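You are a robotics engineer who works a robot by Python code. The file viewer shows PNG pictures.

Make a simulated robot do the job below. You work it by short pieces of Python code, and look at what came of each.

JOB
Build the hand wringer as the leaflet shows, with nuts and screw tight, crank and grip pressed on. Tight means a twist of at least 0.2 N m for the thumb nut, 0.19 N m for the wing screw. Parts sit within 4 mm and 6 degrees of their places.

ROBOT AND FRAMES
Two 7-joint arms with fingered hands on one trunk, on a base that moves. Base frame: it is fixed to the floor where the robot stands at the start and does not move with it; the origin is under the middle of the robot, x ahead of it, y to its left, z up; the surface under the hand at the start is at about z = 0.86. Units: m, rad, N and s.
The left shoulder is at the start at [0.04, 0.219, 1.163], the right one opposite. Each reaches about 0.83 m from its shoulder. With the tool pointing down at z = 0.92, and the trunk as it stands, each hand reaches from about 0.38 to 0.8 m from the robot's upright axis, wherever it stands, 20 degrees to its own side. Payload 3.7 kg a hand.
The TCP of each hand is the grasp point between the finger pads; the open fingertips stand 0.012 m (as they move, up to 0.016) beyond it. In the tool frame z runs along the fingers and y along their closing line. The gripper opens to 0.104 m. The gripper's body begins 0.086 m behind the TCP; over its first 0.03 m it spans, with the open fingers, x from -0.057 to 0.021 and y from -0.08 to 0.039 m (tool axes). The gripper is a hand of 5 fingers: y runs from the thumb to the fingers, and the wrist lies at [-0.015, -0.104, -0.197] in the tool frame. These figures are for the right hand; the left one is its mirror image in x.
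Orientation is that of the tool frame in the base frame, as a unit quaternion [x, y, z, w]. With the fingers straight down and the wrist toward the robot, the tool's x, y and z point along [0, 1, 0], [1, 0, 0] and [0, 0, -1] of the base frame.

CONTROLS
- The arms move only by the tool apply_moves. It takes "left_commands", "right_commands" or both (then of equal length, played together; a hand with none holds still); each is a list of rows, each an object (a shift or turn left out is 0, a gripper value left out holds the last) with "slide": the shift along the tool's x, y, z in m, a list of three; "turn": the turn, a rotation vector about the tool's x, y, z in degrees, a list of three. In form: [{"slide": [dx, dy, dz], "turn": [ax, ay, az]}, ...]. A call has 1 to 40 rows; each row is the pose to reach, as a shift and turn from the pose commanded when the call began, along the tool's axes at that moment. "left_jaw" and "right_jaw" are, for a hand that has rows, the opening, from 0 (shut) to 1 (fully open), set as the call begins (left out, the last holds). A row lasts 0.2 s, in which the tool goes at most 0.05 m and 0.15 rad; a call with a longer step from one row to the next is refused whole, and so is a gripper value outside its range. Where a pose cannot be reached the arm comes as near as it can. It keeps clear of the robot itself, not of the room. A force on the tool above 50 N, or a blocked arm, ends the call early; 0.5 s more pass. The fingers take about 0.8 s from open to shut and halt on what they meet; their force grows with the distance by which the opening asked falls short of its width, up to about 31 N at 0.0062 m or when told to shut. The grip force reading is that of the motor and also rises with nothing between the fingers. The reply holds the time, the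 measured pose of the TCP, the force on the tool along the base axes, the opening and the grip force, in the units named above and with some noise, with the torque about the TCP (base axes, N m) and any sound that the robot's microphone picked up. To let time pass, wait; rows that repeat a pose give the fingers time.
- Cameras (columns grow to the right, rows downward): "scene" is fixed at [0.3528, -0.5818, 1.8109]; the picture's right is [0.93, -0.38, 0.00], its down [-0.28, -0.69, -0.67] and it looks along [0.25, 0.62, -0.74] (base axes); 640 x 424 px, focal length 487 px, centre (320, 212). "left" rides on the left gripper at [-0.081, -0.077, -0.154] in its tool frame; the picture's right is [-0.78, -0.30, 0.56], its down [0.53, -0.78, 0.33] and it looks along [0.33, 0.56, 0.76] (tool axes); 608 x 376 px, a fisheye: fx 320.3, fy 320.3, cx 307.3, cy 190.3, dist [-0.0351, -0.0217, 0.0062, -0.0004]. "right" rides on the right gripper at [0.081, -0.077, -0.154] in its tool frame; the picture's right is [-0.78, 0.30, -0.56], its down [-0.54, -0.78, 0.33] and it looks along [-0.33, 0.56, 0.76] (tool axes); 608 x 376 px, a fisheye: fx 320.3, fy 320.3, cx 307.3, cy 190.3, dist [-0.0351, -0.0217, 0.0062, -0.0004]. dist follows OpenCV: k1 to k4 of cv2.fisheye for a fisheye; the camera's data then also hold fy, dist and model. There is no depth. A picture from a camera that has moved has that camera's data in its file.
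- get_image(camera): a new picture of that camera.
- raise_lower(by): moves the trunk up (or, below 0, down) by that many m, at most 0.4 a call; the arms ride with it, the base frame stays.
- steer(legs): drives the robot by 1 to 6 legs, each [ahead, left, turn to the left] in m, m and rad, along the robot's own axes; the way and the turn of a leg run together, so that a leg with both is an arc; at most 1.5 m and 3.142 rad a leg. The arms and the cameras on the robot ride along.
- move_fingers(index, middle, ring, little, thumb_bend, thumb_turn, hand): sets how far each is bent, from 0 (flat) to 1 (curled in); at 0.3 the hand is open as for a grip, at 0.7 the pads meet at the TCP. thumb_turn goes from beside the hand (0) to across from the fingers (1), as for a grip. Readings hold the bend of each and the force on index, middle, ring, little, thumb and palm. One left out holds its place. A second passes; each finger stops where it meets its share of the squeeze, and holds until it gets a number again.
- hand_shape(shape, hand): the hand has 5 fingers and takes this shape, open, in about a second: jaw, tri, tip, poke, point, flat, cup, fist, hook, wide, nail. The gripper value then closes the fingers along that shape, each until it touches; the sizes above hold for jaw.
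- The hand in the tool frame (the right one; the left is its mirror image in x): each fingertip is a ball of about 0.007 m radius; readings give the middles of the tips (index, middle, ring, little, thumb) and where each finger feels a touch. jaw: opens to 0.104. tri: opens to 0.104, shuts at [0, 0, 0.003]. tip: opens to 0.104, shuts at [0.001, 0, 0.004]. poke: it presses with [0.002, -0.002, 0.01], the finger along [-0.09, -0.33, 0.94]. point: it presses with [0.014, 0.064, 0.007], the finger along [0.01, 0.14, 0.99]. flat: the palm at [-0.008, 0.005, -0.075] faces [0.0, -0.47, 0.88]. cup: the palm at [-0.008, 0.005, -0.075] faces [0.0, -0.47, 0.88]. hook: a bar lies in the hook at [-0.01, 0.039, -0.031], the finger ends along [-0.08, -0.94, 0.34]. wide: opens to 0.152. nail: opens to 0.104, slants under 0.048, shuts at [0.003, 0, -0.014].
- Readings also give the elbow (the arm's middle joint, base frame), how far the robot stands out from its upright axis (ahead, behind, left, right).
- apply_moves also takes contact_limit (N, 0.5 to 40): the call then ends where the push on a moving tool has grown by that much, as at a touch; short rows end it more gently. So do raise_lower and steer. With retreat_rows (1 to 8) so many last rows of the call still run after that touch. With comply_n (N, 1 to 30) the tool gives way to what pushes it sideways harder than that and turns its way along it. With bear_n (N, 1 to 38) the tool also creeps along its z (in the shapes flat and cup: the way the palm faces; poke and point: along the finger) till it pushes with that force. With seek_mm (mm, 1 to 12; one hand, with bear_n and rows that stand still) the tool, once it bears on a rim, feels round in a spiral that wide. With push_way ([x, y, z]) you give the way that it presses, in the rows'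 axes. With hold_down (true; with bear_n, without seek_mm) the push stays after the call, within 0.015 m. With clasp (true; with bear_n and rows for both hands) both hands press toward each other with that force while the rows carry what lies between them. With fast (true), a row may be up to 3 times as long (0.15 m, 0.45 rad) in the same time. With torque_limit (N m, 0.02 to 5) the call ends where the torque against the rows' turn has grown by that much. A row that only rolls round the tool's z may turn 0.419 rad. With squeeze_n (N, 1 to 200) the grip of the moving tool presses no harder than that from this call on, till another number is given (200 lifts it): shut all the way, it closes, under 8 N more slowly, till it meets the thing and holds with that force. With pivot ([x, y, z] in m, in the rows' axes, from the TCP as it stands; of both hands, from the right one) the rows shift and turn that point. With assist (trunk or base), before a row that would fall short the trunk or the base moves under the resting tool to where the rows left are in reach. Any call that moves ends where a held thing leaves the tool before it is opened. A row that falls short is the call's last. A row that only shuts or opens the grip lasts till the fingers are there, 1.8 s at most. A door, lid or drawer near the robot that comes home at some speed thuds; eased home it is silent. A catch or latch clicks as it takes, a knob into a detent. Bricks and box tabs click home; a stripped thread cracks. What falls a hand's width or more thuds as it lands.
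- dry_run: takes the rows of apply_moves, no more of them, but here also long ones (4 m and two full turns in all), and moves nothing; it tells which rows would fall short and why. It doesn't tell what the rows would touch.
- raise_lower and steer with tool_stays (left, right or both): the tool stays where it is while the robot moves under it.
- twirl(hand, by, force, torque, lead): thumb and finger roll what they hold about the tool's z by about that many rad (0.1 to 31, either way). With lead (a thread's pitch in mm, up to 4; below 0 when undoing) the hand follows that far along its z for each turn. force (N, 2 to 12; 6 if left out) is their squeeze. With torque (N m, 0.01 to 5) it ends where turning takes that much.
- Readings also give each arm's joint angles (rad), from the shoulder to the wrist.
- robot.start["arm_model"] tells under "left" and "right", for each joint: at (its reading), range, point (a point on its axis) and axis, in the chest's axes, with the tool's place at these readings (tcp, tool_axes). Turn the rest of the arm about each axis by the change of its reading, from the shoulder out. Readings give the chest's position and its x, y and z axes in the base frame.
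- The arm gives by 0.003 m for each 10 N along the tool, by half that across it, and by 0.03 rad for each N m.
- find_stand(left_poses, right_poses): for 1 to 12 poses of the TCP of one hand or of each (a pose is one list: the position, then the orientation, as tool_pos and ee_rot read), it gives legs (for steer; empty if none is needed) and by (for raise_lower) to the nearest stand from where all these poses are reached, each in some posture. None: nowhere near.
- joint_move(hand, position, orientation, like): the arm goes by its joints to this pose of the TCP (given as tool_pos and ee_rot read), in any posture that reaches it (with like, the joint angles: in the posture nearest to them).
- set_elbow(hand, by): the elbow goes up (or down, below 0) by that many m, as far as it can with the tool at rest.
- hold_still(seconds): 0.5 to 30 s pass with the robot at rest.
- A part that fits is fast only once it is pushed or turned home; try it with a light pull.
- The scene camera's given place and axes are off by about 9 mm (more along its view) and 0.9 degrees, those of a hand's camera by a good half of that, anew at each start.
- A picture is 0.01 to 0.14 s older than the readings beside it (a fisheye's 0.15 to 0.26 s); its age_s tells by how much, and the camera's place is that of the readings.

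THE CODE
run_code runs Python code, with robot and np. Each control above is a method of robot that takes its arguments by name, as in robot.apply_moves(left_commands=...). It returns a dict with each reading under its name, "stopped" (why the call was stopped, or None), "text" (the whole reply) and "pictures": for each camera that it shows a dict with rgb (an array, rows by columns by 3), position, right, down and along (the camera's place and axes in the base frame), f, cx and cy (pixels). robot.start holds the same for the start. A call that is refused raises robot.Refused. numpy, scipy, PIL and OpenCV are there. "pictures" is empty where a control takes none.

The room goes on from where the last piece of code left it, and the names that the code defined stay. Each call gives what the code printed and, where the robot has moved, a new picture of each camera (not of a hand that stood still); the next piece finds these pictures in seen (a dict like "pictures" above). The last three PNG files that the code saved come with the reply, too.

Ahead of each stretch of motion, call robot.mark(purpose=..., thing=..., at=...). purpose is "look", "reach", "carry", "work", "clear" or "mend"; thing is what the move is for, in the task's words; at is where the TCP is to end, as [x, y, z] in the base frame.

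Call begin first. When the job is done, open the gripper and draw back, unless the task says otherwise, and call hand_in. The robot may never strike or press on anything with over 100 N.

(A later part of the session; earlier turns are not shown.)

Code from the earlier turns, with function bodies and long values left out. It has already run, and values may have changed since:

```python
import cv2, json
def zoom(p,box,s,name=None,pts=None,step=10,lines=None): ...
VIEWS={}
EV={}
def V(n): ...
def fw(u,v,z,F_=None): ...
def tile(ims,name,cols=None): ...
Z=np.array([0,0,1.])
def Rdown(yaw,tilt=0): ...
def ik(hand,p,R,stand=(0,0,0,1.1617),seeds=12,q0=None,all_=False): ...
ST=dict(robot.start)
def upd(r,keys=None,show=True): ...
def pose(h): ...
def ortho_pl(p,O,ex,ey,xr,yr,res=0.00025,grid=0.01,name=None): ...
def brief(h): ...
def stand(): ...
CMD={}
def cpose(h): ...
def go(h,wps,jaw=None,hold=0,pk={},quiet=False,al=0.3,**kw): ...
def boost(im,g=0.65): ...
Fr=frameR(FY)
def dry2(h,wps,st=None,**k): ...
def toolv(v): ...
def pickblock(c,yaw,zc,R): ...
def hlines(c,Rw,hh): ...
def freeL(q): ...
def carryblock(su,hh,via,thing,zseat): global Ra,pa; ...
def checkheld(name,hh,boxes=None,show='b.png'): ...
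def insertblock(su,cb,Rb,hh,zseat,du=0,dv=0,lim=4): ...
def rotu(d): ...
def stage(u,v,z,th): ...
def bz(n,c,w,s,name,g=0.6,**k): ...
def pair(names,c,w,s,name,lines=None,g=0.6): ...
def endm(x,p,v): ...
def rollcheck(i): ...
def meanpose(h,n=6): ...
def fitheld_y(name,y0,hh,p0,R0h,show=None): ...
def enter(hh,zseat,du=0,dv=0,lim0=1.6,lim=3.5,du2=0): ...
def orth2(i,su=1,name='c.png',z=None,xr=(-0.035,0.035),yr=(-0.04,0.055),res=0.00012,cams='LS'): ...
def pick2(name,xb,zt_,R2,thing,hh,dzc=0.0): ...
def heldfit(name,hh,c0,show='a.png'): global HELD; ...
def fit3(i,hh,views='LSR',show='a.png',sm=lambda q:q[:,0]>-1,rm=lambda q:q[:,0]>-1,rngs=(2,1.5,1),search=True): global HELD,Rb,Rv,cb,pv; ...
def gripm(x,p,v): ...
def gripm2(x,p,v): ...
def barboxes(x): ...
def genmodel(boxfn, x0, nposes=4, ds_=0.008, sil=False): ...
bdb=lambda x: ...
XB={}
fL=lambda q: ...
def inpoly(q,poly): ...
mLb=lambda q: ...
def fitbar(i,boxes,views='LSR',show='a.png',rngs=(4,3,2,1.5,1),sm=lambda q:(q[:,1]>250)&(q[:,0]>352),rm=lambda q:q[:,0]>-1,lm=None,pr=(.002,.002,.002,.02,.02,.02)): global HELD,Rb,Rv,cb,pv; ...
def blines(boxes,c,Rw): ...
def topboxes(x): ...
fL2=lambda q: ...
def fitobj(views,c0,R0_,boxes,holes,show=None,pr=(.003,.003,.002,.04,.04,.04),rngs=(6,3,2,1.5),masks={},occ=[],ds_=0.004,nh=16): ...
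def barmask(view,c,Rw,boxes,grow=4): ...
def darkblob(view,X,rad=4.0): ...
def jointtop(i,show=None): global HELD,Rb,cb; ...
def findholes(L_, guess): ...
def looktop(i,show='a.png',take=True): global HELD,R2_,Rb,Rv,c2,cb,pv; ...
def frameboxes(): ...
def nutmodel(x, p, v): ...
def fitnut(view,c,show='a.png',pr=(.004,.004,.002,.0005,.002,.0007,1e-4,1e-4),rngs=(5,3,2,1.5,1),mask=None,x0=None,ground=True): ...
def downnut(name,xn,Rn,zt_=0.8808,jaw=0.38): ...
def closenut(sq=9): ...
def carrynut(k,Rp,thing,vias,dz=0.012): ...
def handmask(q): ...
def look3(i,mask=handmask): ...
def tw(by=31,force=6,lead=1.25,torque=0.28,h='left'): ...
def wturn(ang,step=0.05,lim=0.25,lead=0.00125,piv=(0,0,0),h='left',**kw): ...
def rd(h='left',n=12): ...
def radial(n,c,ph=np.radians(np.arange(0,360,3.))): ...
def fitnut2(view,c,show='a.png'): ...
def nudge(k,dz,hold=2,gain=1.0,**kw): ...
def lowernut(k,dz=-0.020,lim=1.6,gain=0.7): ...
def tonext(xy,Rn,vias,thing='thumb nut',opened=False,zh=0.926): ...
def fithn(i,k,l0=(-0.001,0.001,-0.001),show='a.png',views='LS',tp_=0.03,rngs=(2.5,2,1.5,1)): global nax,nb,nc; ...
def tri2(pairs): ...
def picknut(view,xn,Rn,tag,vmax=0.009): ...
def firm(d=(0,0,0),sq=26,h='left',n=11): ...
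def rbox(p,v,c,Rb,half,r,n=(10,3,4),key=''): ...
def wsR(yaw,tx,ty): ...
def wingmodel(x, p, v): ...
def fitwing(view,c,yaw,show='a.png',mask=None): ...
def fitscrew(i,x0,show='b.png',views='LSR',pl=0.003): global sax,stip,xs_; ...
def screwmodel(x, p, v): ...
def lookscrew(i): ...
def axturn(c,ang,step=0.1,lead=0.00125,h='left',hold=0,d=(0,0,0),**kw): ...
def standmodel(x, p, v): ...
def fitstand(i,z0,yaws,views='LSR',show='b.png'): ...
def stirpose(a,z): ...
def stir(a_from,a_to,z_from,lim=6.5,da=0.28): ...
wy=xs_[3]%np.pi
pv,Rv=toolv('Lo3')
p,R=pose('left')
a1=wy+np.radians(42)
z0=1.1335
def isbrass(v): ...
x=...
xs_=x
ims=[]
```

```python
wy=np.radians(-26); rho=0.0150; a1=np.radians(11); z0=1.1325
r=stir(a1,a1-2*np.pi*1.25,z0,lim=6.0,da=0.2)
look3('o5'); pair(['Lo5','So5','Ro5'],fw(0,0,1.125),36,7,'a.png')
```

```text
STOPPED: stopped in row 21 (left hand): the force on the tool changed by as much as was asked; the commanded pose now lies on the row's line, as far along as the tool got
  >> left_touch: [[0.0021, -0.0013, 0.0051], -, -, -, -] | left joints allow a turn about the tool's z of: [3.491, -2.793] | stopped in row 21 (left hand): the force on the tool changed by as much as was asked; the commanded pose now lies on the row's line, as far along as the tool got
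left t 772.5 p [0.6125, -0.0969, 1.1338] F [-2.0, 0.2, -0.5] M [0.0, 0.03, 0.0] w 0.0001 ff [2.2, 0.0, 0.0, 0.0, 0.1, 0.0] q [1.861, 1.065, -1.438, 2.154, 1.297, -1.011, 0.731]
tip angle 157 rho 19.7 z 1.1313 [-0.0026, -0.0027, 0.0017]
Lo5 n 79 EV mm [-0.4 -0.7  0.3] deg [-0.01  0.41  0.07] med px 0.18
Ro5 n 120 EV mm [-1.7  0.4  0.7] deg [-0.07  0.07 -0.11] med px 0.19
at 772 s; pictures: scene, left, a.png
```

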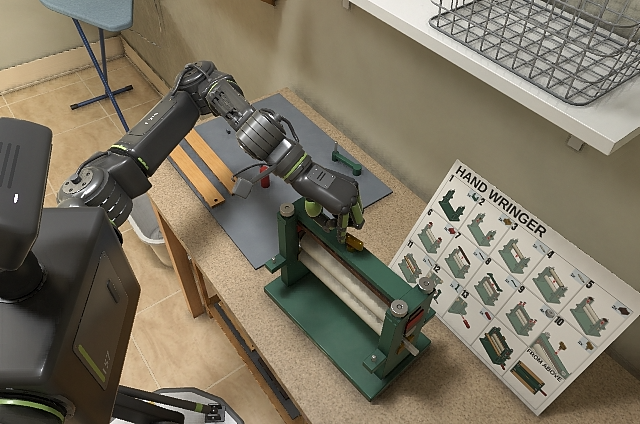

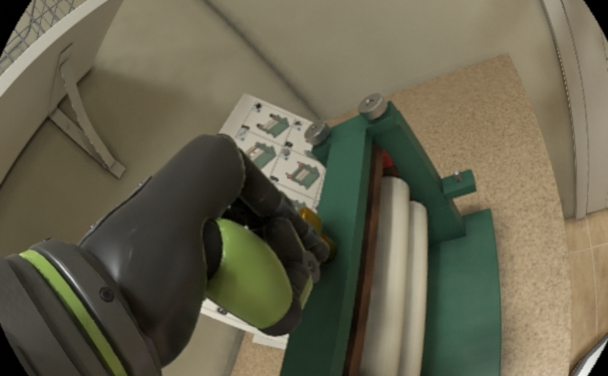

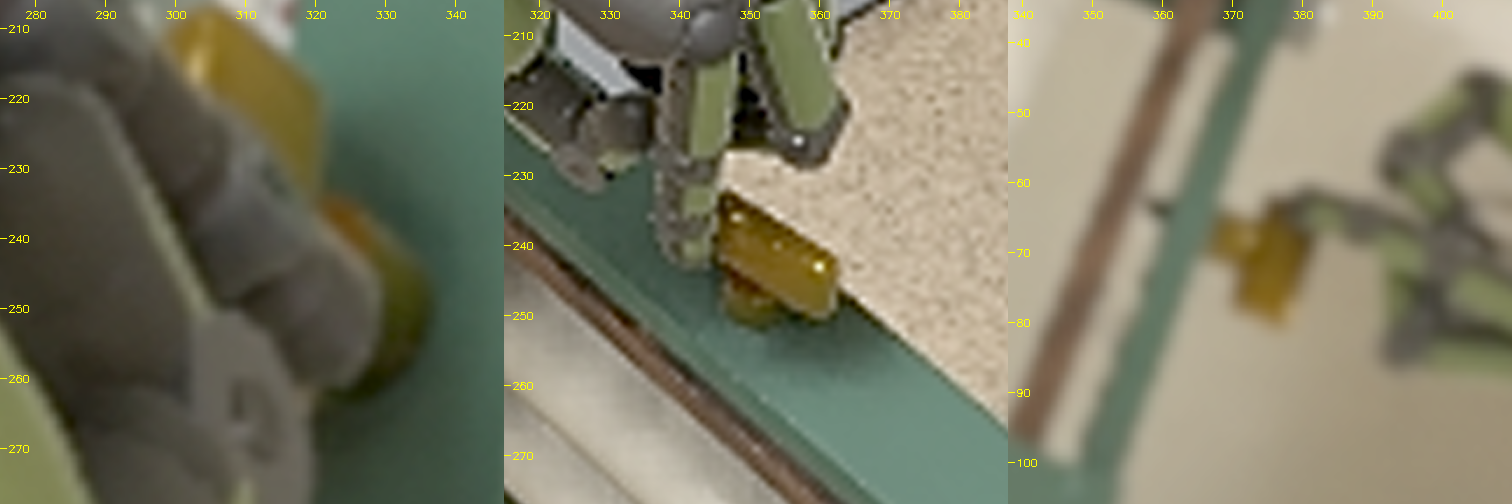

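```python
p,R=pose('left'); CMD['left']=(p-np.array(ST['left_contact_force'])*[1,1,0]*0.0005,R)
rho=0.016; a1=np.radians(157); z0=1.132
r=stir(a1,a1-2*np.pi*1.0,z0,lim=8.0,da=0.2)
look3('o6'); pair(['Lo6','So6','Ro6'],fw(0,0,1.125),36,7,'a.png')
x=fitstand('o5',1.139,np.radians(np.arange(95,140,2)),views='SR'); xs_=fitstand('o6',1.139,np.radians(np.arange(0,180,2)),views='SR')
```

```text
STOPPED: stopped in row 4 (left hand): the force on the tool changed by as much as was asked; the commanded pose now lies on the row's line, as far along as the tool got
  >> left_touch: [[0.0031, 0.0058, 0.0042], -, -, -, -] | left joints allow a turn about the tool's z of: [3.491, -2.793] | stopped in row 4 (left hand): the force on the tool changed by as much as was asked; the commanded pose now lies on the row's line, as far along as the tool got
left t 773.7 p [0.6097, -0.0946, 1.1336] F [-3.5, -1.1, 0.1] M [0.0, 0.01, 0.01] w 0.0001 ff [3.7, 0.1, 0.1, 0.0, 0.0, 0.0] q [1.854, 1.082, -1.429, 2.164, 1.302, -0.998, 0.723]
tip angle 159 rho 19.6 z 1.1312 [-0.0025, 0.0011, 0.003]
Lo6 n 78 EV mm [-0.8 -3.2 -0.4] deg [0.01 0.32 0.5 ] med px 0.17
Ro6 n 126 EV mm [-1.4  1.1  1.6] deg [-0.14  0.09 -0.1 ] med px 0.19
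n {'So5': 27, 'Ro5': 27} med res px 0.13
top [   0.7   -1.2 1139.7] yaw 117.5 coarse 101.0
n {'So6': 16, 'Ro6': 25} med res px 0.33
top [  -0.7    0.9 1138.7] yaw 83.9 coarse 86.0
at 774 s; pictures: scene, a.png, b.png
```

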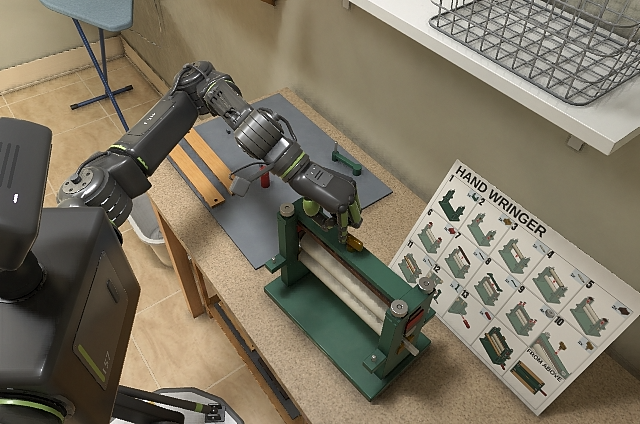

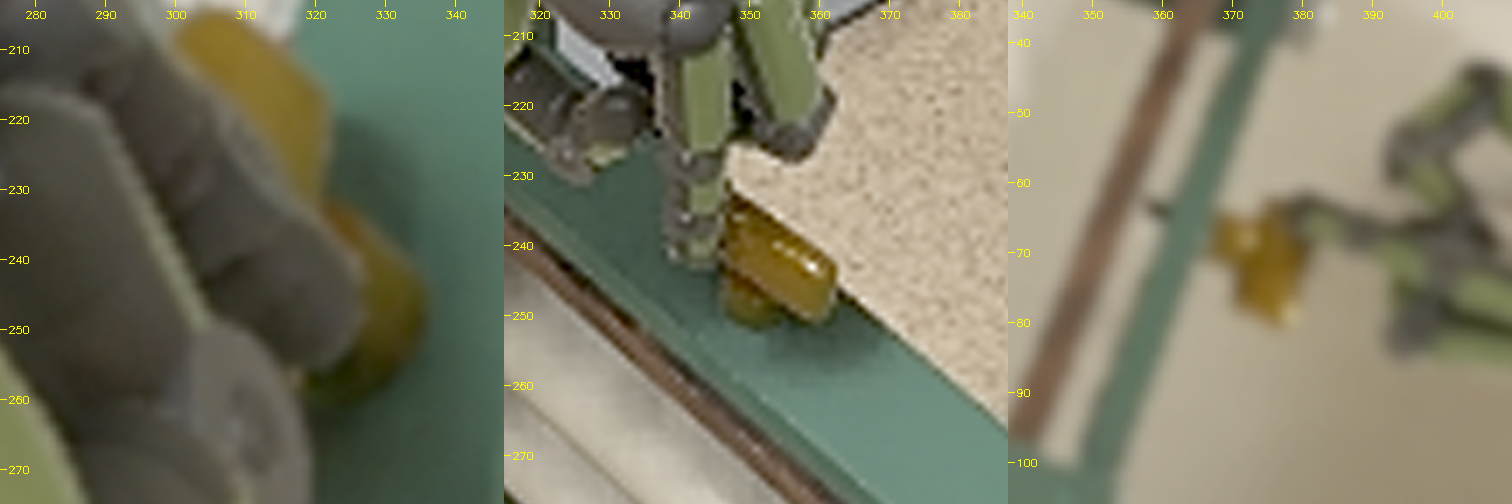

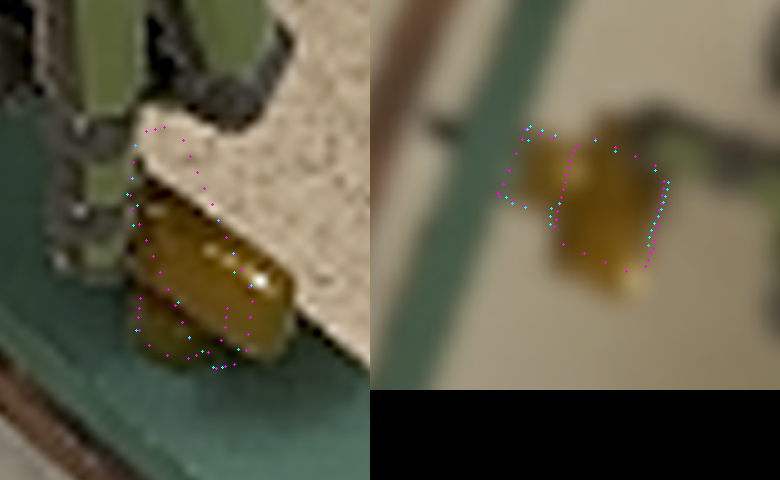

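```python
CMD.clear(); p,R=pose('left'); Rn=Rdown(24); cW=fw(0.0003,0,0)[:2]+np.array([0.0025,0.001])
hv=np.array([cW[0],cW[1],1.170])
wps=[(p+[-0.004,-0.002,0.004],R),(p+[-0.003,-0.002,0.028],R),(hv,Rn)]
d=dry2('left',wps+[(hv-[0,0,0.038],Rn),(hv-[0,0,0.038],Rdown(-30))],blend=0.01,vmax=0.015); print(d)
if 'every' in d:
    robot.mark(purpose='reach',thing='wing screw',at=[float(cW[0]),float(cW[1]),1.133])
    r=go('left',wps,pk=dict(vmax=0.012,blend=0.008),al=0)
    r=upd(robot.hand_shape(shape='tri',hand='left')); CMD.clear(); brief('left'); print(ST['left_fingertips'],ST['left_bend'])
    look3('o7'); xs_=fitstand('o7',1.139,np.radians(np.arange(105,126,2)))
    pv,Rv=toolv('Lo7'); print('in tool',np.round(Rv.T@(xs_[:3]-pv)*1000,1))
```

```text
every row is in reach
  >> left joints allow a turn about the tool's z of: [3.142, -1.222]
left t 777.1 p [0.6301, -0.1018, 1.1715] F [-1.0, 0.3, 0.1] M [0.02, 0.03, -0.04] w 0.0001 ff [0.0, 0.0, 0.1, 0.0, 0.0, 0.0] q [2.258, 0.449, -1.796, 1.646, 1.56, -1.829, 1.827]
  err mm [2.2 2.1 1.5] deg [ 0.29 -0.19  0.65]
left t 778.0 p [0.6304, -0.1018, 1.1716] F [0.2, 0.0, 0.5] M [0.0, 0.05, 0.01] w 0.0951 ff [0.0, 0.0, 0.0, 0.1, 0.0, 0.1] q [2.258, 0.449, -1.796, 1.644, 1.559, -1.829, 1.824]
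[[-0.0088, 0.0546, 0.0039], [0.0092, 0.0534, 0.0035], [0.0251, -0.0067, -0.0552], [0.037, -0.0084, -0.062], [0.0001, -0.0565, 0.0026]] [0.32, 0.34, 0.95, 0.96, 0.35, 0.98]
Lo7 n 82 EV mm [-4.7 -1.3 -0.5] deg [ 0.04 -0.3  -0.08] med px 0.2
Ro7 n 130 EV mm [-1.5  0.3  0.3] deg [-0.01  0.05 -0.08] med px 0.19
n {'Lo7': 19, 'So7': 32, 'Ro7': 29} med res px 0.21
top [   1.    -0.6 1139.5] yaw 114.6 coarse 113.0
in tool [-1.1 -3.9 31.9]
at 780 s; pictures: scene, left, b.png
```

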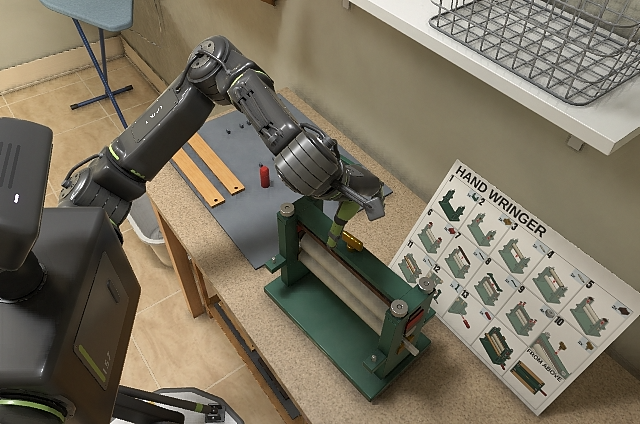

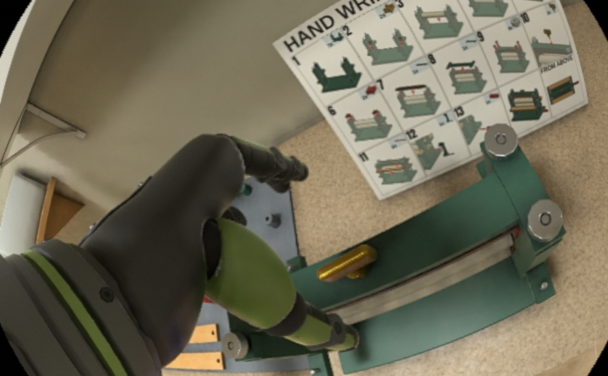

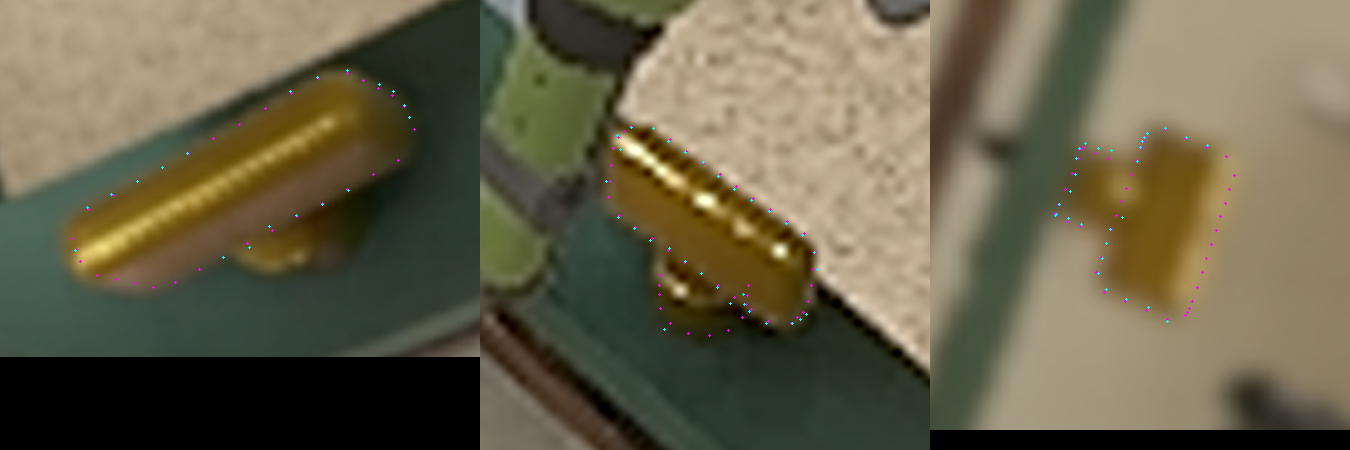

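```python
p,R=cpose('left'); pv,Rv=toolv('Lo7')
g_=p+R@np.array([-0.001,-0.002,0.0375]); Rn=Rdown(24)
r=go('left',[(g_+[0,0,0.022],Rn),(g_,Rn)],pk=dict(vmax=0.007,blend=0),jaw=0.25,hold=1,al=0,contact_limit=3)
if not r['stopped']:
    robot.mark(purpose='work',thing='wing screw',at=[float(t) for t in g_])
    firm((0,0,0),sq=26,n=9); M0=float(ST['left_moment'][2]); print(ST['left_fingertips'])
    if np.linalg.norm(ST['left_contact_force'][:2])<6:
        r=wturn(1.1,step=0.05,lim=float(np.clip(0.27-M0,0.18,0.3)),lead=0.0005); print(ST['left_fingertips'],ST['left_elbow'])
        look3('o8'); pair(['Lo8','So8','Ro8'],fw(0,0,1.125),36,7,'a.png')
```

```text
STOPPED: stopped in row 8 (left hand): the force on the tool changed by as much as was asked; the commanded pose now lies on the row's line, as far along as the tool got
  >> left joints allow a turn about the tool's z of: [3.142, -1.396] | stopped in row 8 (left hand): the force on the tool changed by as much as was asked; the commanded pose now lies on the row's line, as far along as the tool got
left t 784.5 p [0.6294, -0.1049, 1.1365] F [-0.7, -0.3, 0.3] M [0.0, -0.02, 0.0] w 0.0249 ff [0.0, 0.0, 0.0, 0.0, 0.0, 0.1] q [2.255, 0.454, -1.876, 1.71, 1.567, -1.733, 1.887]
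  err mm [ 0.2 -1.6  2.4] deg [-0.32  0.35  0.08]
at 784 s; pictures: scene, left
```

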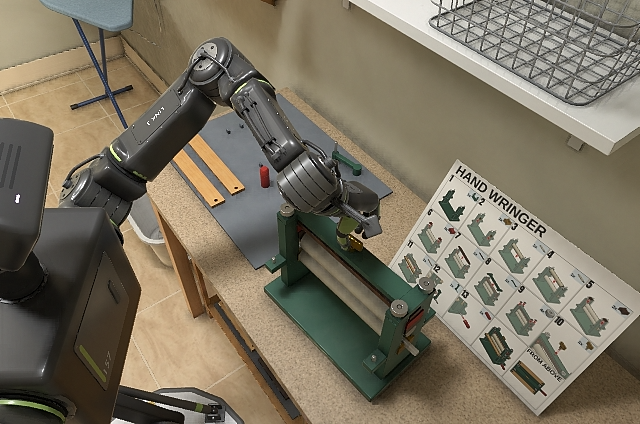

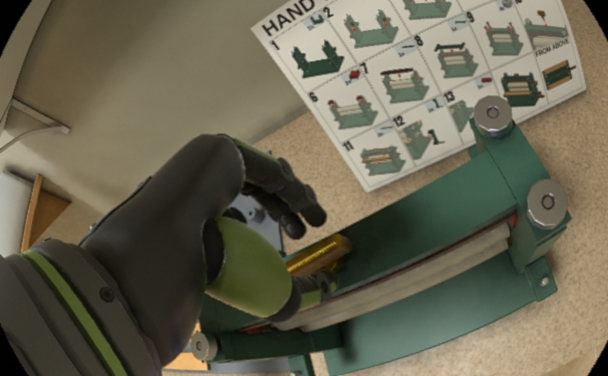

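```python
look3('o8'); xs_=fitstand('o8',1.1395,np.radians(np.arange(105,126,2)))
pv,Rv=toolv('Lo8'); print('in tool',np.round(Rv.T@(xs_[:3]-pv)*1000,1),ST['left_fingertips'])
pair(['Lo8','So8','Ro8'],fw(0,0,1.13),40,6.5,'a.png')
```

```text
Lo8 n 85 EV mm [-1.8 -0.9 -1.1] deg [ 0.03 -0.13  0.29] med px 0.4
Ro8 n 125 EV mm [-0.7  0.3  0.7] deg [-0.04  0.07 -0.06] med px 0.2
n {'Lo8': 19, 'So8': 26, 'Ro8': 32} med res px 0.22
top [   1.7   -1.  1139.8] yaw 114.4 coarse 113.0
in tool [ 0.8 -3.4 -4.4] [[-0.0086, 0.0202, 0.0037], [0.0092, 0.02, 0.0035], [0.0251, -0.0067, -0.0552], [0.036, -0.008, -0.0619], [0.0002, -0.022, 0.0025]]
at 784 s; pictures: b.png, a.png
```

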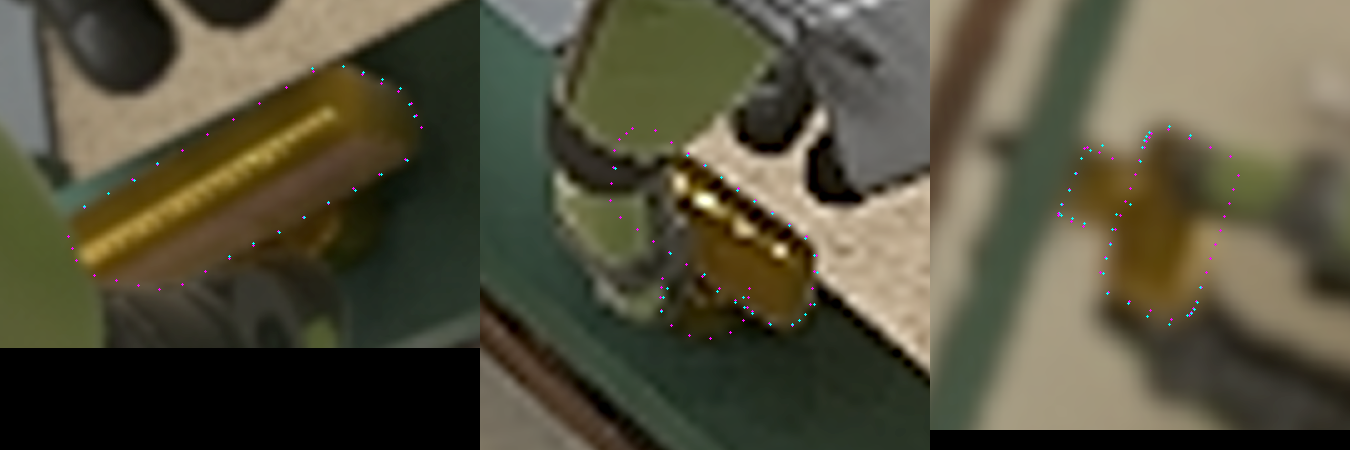

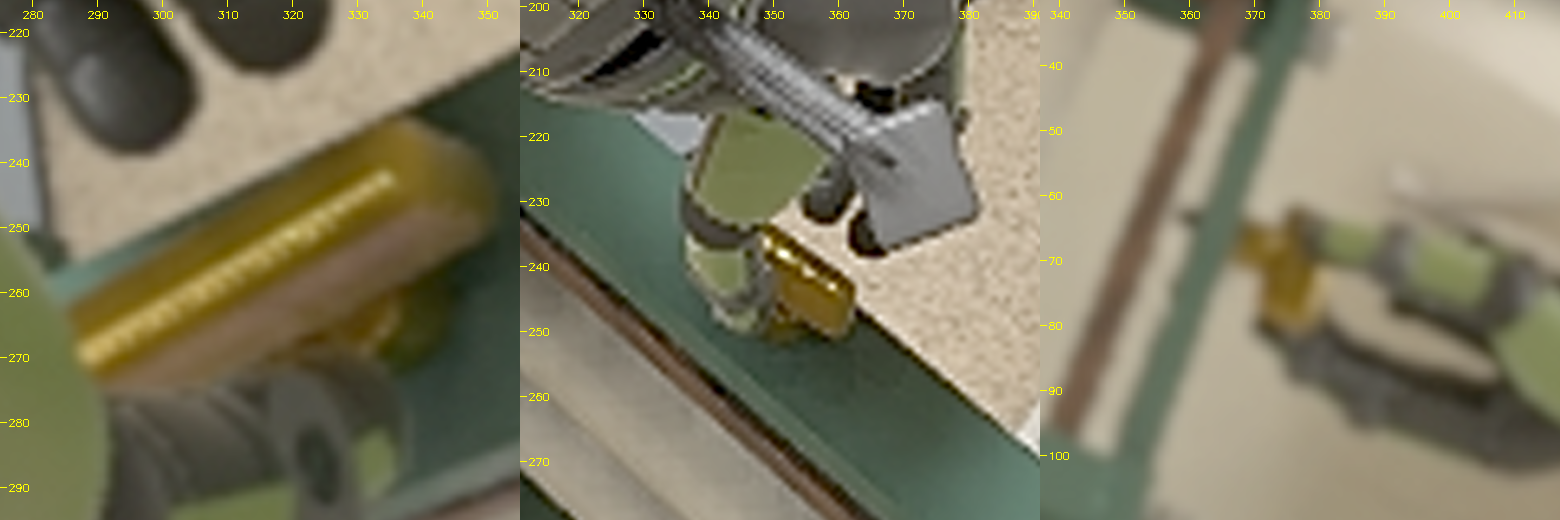

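```python
robot.mark(purpose='work',thing='wing screw',at=[0.628,-0.105,1.134])
firm((0.0005,-0.0015,0.0018),sq=26,n=9); M0=float(ST['left_moment'][2]); print(ST['left_fingertips'])
if np.linalg.norm(ST['left_contact_force'][:2])<6:
    r=wturn(1.1,step=0.05,lim=float(np.clip(0.27-M0,0.18,0.3)),lead=0.0005); print(ST['left_fingertips'],ST['left_elbow'])
    look3('o9'); pair(['Lo9','So9','Ro9'],fw(0,0,1.125),36,7,'a.png')
```

```text
>> left_mean force: [0.64, 0.55, 0.32] | left_touch: [[-0.0092, 0.0039, 0.0049], [0.0084, 0.0031, 0.0043], -, -, [0.0, -0.0065, 0.0023]] | right_mean force: [0.04, 0.23, 0.13] | left joints allow a turn about the tool's z of: [3.316, -1.396]
left t 786.5 p [0.6279, -0.1057, 1.1346] F [0.9, 1.0, 0.1] M [0.01, -0.09, 0.02] w 0.0012 ff [16.4, 10.7, 0.0, 0.1, 25.9, 0.1] q [2.253, 0.454, -1.876, 1.719, 1.566, -1.733, 1.897]
  err mm [ 0.1 -0.6 -0.1] deg [ 0.07 -0.32  0.  ]
F tool [ 0.2  0.8 -0.3] [[-0.0092, 0.0039, 0.0049], [0.0084, 0.0031, 0.0043], None, None, [0.0, -0.0065, 0.0023]]
[[-0.0089, 0.0066, 0.0052], [0.0089, 0.007, 0.0041], [0.0245, -0.0073, -0.0633], [0.0363, -0.0067, -0.068], [-0.0006, -0.0121, 0.0033]]
STOPPED: stopped in row 10 (left hand): the torque grew by the amount asked; the commanded pose is now the measured one
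  >> left_touch: [[-0.012, 0.0037, 0.0052], [0.0091, 0.0, 0.0031], -, -, [-0.001, -0.0084, 0.0035]] | left joints allow a turn about the tool's z of: [2.793, -1.92] | stopped in row 10 (left hand): the torque grew by the amount asked; the commanded pose is now the measured one
left t 790.5 p [0.6284, -0.1042, 1.1344] F [0.6, 0.9, 0.0] M [0.05, -0.03, 0.28] w 0.0003 ff [23.0, 6.0, 0.0, 0.1, 28.4, 0.1] q [2.241, 0.611, -1.824, 1.843, 1.482, -1.524, 1.497]
turned 0.457 Mz tool -0.28
[[-0.0098, 0.0082, 0.0051], [0.0104, 0.0048, 0.0029], [0.026, -0.0059, -0.0658], [0.0373, -0.0044, -0.0711], [-0.0032, -0.0133, 0.0032]] [0.4907, 0.21, 1.3215]
Lo9 n 73 EV mm [-2.6 -0.5 -0.4] deg [ 0.19 -0.03 -0.09] med px 0.16
Ro9 n 129 EV mm [-1.4  0.8  0.6] deg [-0.05  0.03 -0.1 ] med px 0.19
at 790 s; pictures: scene, left, a.png
```

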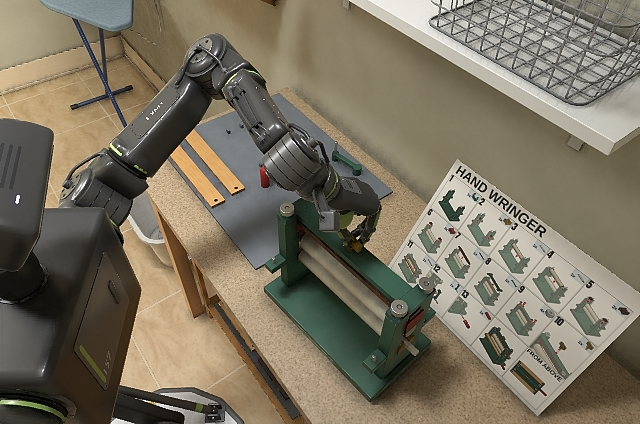

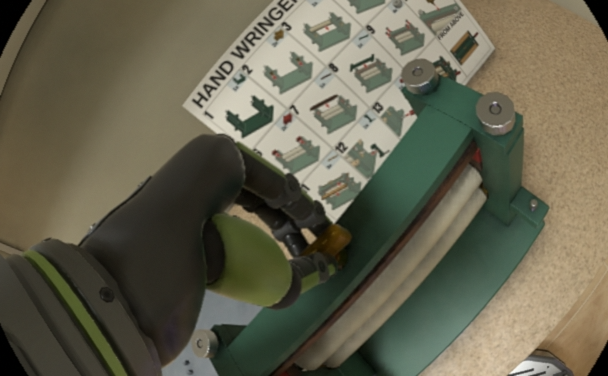

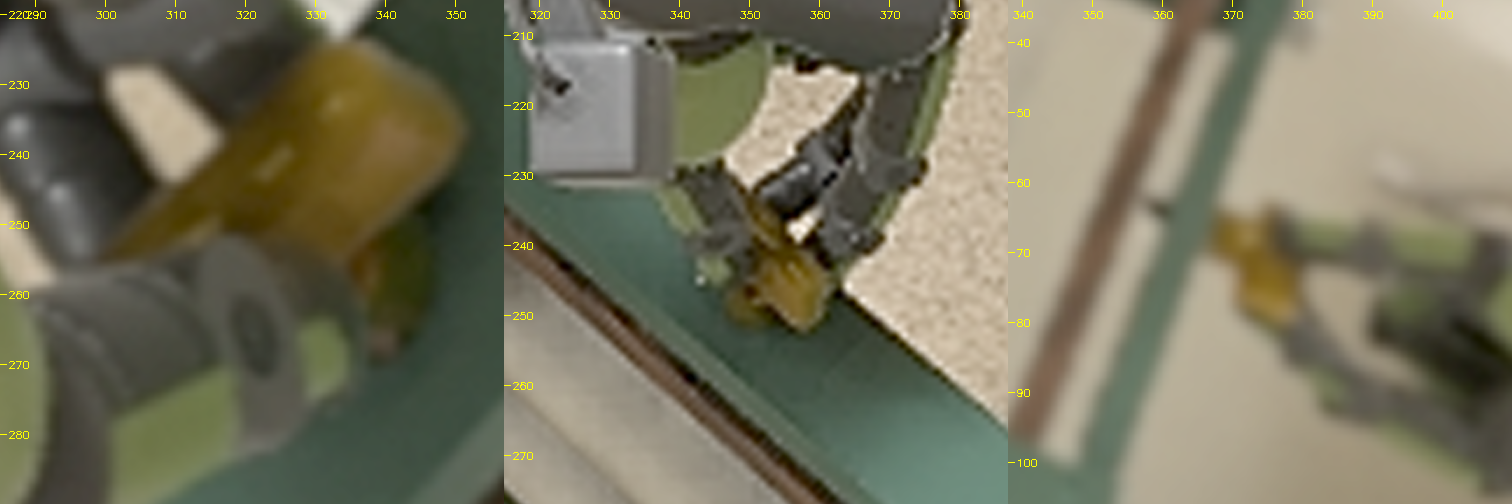

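```python
for n,v in VIEWS.items():
    if n[0]=='R' and 'tool' in v and 'tips' in v:
        p,R=v['tool']['left']; t=(v['tips']['left']-p)@R; yaw=np.degrees(np.arctan2(R[1,1],R[0,1]))
        if abs(yaw-19)<16 and R[2,2]<-0.95 and np.linalg.norm(p[:2]-fw(0,0,0)[:2])<0.12: print(n,np.round(p,3),round(yaw),np.round(t[[0,1,2,4],1]*1000),n in EV)
```

```text
R17 [ 0.631 -0.112  1.019] 18 [ 23.  23.  22. -32.] True
R18 [ 0.631 -0.112  0.983] 18 [ 23.  23.  22. -30.] True
R20 [ 0.626 -0.105  1.024] 18 [ 24.  24.  26. -29.] True
Rb11 [ 0.626 -0.101  1.03 ] 19 [ 26.  26.  26. -29.] True
Rb12 [ 0.626 -0.101  1.03 ] 19 [ 26.  26.  26. -29.] True
Rb13 [ 0.626 -0.104  1.032] 19 [ 25.  26.  25. -27.] True
Rf3 [ 0.635 -0.107  1.119] 18 [ 18.  19.  19. -30.] True
Rf4 [ 0.635 -0.11   1.111] 19 [ 18.  19.  19. -30.] True
Rf5 [ 0.634 -0.11   1.107] 19 [ 18.  19.  19. -30.] True
Rf6 [ 0.632 -0.111  1.107] 18 [ 18.  19.  19. -30.] True
Rg3 [ 0.626 -0.107  1.144] 16 [ 22.  22.  20. -25.] True
Rg4 [ 0.628 -0.103  1.138] 17 [ 22.  22.  19. -25.] True
Rg5 [ 0.628 -0.105  1.11 ] 17 [ 23.  22.  19. -25.] True
Rn4 [ 0.626 -0.104  1.169] 5 [  6.   8.  -4. -13.] True
Rn5 [ 0.63  -0.106  1.157] 5 [  6.   8.  -4. -13.] True
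Rn6 [ 0.628 -0.106  1.139] 5 [  7.   7.  -4. -12.] True
Ro7 [ 0.63  -0.102  1.172] 25 [ 55.  53.  -7. -56.] True
Ro8 [ 0.629 -0.105  1.136] 24 [ 20.  20.  -7. -22.] True
at 790 s; pictures: none, as the robot has not moved
```

```python
ims=[]
for n in ['Rg3','Ro7','Ro8']:
    p,R=VIEWS[n]['tool']['left']; vv=dict(V(n)); vv['rgb']=boost(vv['rgb'],0.7)
    print(n,np.round(R.T@(vv['position']-p),3))
    ims.append(ortho_pl(vv,p+R[:,0]*(-0.005),R[:,1],R[:,2],(-0.13,0.09),(-0.22,0.03),0.0004,0.02))
tile(ims,'a.png')
```

```text
Rg3 [-0.449 -0.473  0.075]
Ro7 [-0.378 -0.541  0.094]
Ro8 [-0.381 -0.533  0.069]
at 790 s; pictures: a.png
```

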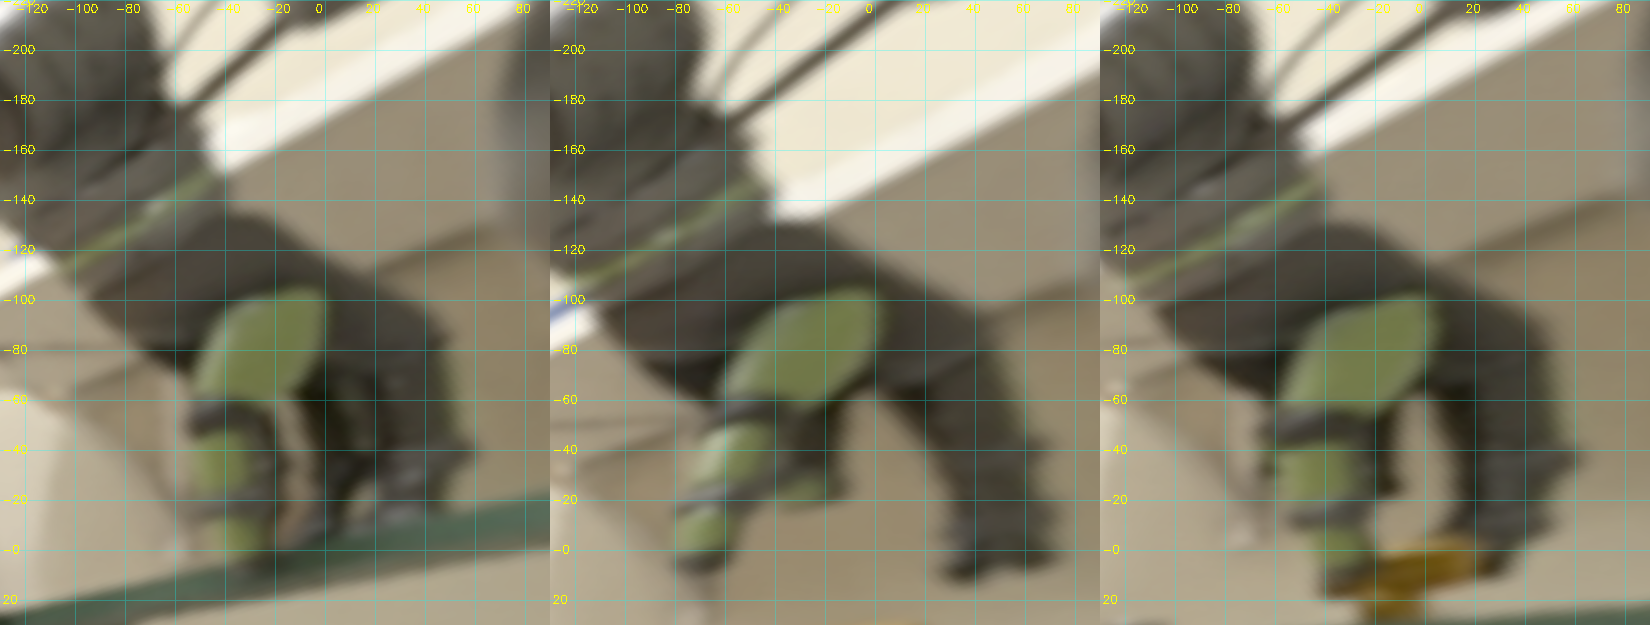

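```python
ims=[]
for n in ['Sj8','Sj9','Sj3']:
    p,R=VIEWS[n]['tool']['left']; vv=dict(V(n)); vv['rgb']=boost(vv['rgb'],0.7)
    print(n,np.round(R.T@(vv['position']-p),3),np.round(((VIEWS[n]['tips']['left']-p)@R)[[0,4]]*1000))
    ims.append(ortho_pl(vv,p+R[:,0]*(-0.005),R[:,1],R[:,2],(-0.14,0.08),(-0.24,0.03),0.0004,0.02))
tile(ims,'a.png')
```

```text
Sj8 [-0.646 -0.089 -0.668] [[  0.  28.   4.]
 [  0. -29.   3.]]
Sj9 [-0.646  0.085 -0.668] [[  0.  26.   4.]
 [  1. -26.   3.]]
Sj3 [-0.647  0.083 -0.648] [[  0.  15.   4.]
 [  1. -20.   3.]]
at 790 s; pictures: a.png
```

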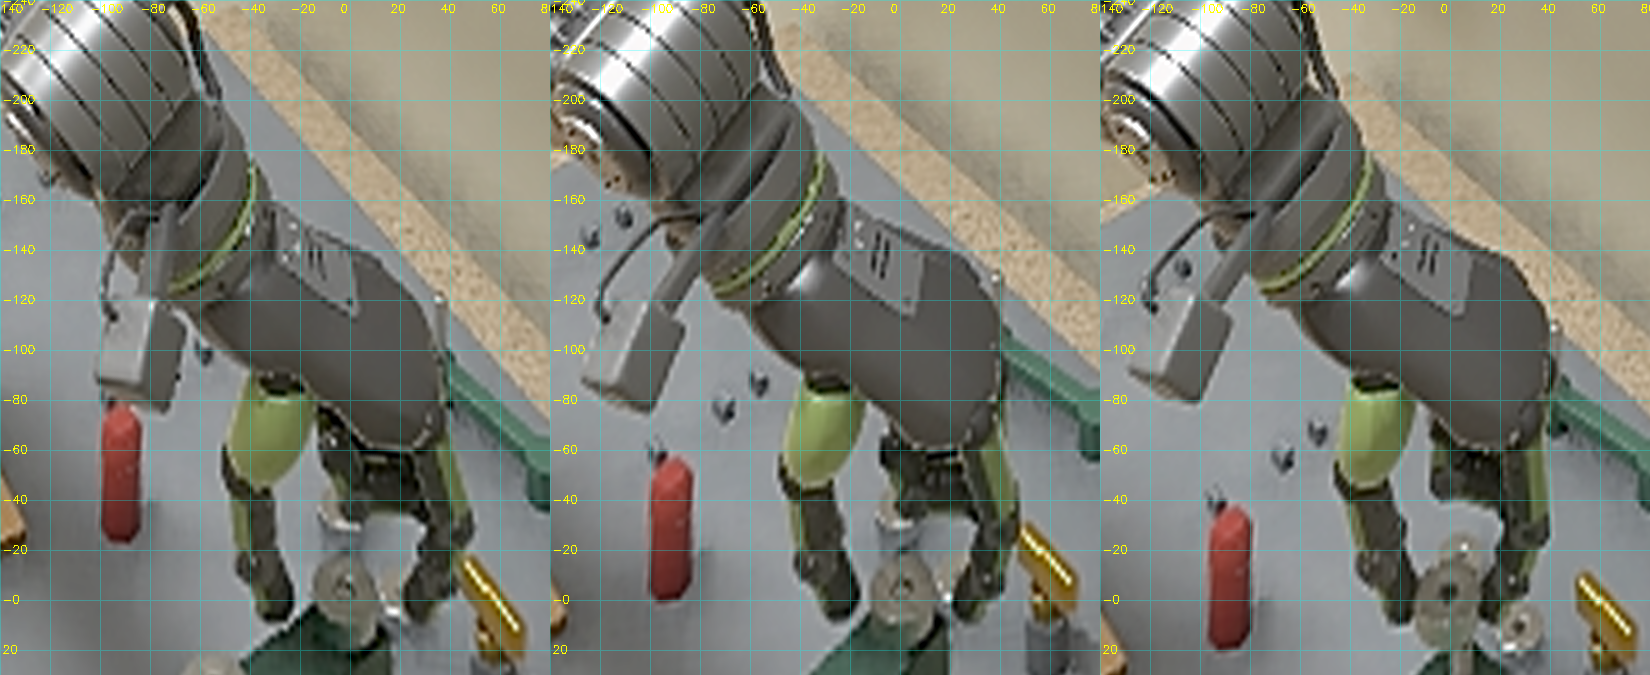

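```python
for nm,pp,R_ in [('near',fw(0,-0.072,0.997),Rdown(19,6)),('far',fw(0.08,0.072,0.997),Rdown(19,-7)),('far rev',fw(0,0.072,0.997),Rdown(199,6)),('far rev hi',fw(0,0.09,1.16),Rdown(199,6))]:
    o=ik('left',pp,R_,stand(),seeds=30,all_=True)
    print(nm)
    for s in o[:4]: print('  ',s[0],s[1],np.round(s[2],2),np.round(s[3],2))
print(robot.start['arm_model']['left']['range'])
print(XB)
```

```text
near
   0.0 0.35 [ 2.08  0.31 -2.    2.07 -1.78  1.65 -0.77] [0.51 0.1  1.3 ]
   0.0 0.28 [ 2.01  0.34 -1.93  2.07  1.32 -1.73  2.35] [0.52 0.11 1.28]
   0.0 0.28 [ 2.02  0.34 -1.93  2.07 -1.82  1.73 -0.79] [0.52 0.11 1.28]
   0.0 0.26 [ 2.    0.34 -1.92  2.07 -1.83  1.74 -0.79] [0.52 0.11 1.28]
far
   0.0 0.52 [ 1.84  0.35 -1.86  1.33 -1.8   1.49 -1.48] [0.54 0.11 1.23]
   0.0 0.46 [ 1.79  0.36 -1.77  1.33  1.28 -1.54  1.65] [0.54 0.11 1.22]
   0.0 0.46 [ 1.79  0.36 -1.77  1.33 -1.86  1.55 -1.49] [0.54 0.11 1.22]
   0.0 0.46 [ 1.79  0.36 -1.76  1.33 -1.87  1.55 -1.49] [0.54 0.11 1.22]
far rev
   0.38 0.0 [ 1.75  0.15 -2.57  0.34 -0.07  2.01  0.82] [0.54 0.05 1.2 ]
   0.38 0.0 [ 1.75  0.15 -2.57  0.34 -0.07  2.01  0.82] [0.54 0.05 1.2 ]
   0.38 0.0 [ 1.75  0.15 -2.57  0.34 -0.07  2.01  0.82] [0.54 0.05 1.2 ]
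   0.38 0.0 [ 1.75  0.15 -2.57  0.34 -0.07  2.01  0.82] [0.54 0.05 1.2 ]
far rev hi
   4.38 0.0 [ 2.1   0.22 -2.57  0.51 -0.02  2.01  0.95] [0.51 0.08 1.3 ]
   4.38 0.0 [ 2.1   0.22 -2.57  0.51 -0.02  2.01  0.95] [0.51 0.08 1.3 ]
   4.38 0.0 [ 2.1   0.22 -2.57  0.51 -0.02  2.01  0.95] [0.51 0.08 1.3 ]
   4.38 0.0 [ 2.1   0.22 -2.57  0.51 -0.02  2.01  0.95] [0.51 0.08 1.3 ]
[[-1.15192, 2.96706], [-0.40143, 2.56563], [-2.56563, 2.56563], [0.03491, 2.51327], [-2.86234, 2.86234], [-2.00713, 2.00713], [-3.00197, 3.00197]]
{'b2': array([0.488 , 0.481 , 0.8827, 0.2302, 0.1554, 0.0199, 0.0015]), 'b1': array([0.4278, 0.4552, 0.8798, 0.2421, 0.1528, 0.0205, 0.0009])}
at 790 s; pictures: none, as the robot has not moved
```

```python
ims=[]
for n,su,sv in [('Lk0',-1,-1),('Li2',-1,-1),('Lm7',1,-1),('Lk7',1,-1),('So9',-1,-1),('So9',1,-1)]:
    vv=dict(V(n)); vv['rgb']=boost(vv['rgb'],0.6)
    ims.append(ortho_pl(vv,fw(su*0.1398,sv*0.072,0.9843),Fr[:,0],-Fr[:,1],(-0.025,0.025),(-0.03,0.025),0.00011,0.005))
tile(ims,'a.png',cols=3)
vv=dict(V('Lo7')); zoom(vv,(270,0,600,205),4.5,'b.png',step=0)
vv=dict(V('Lk4')); zoom(vv,(170,60,390,376),3,'c.png',step=0)
```

```text
at 790 s; pictures: a.png, b.png, c.png
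```

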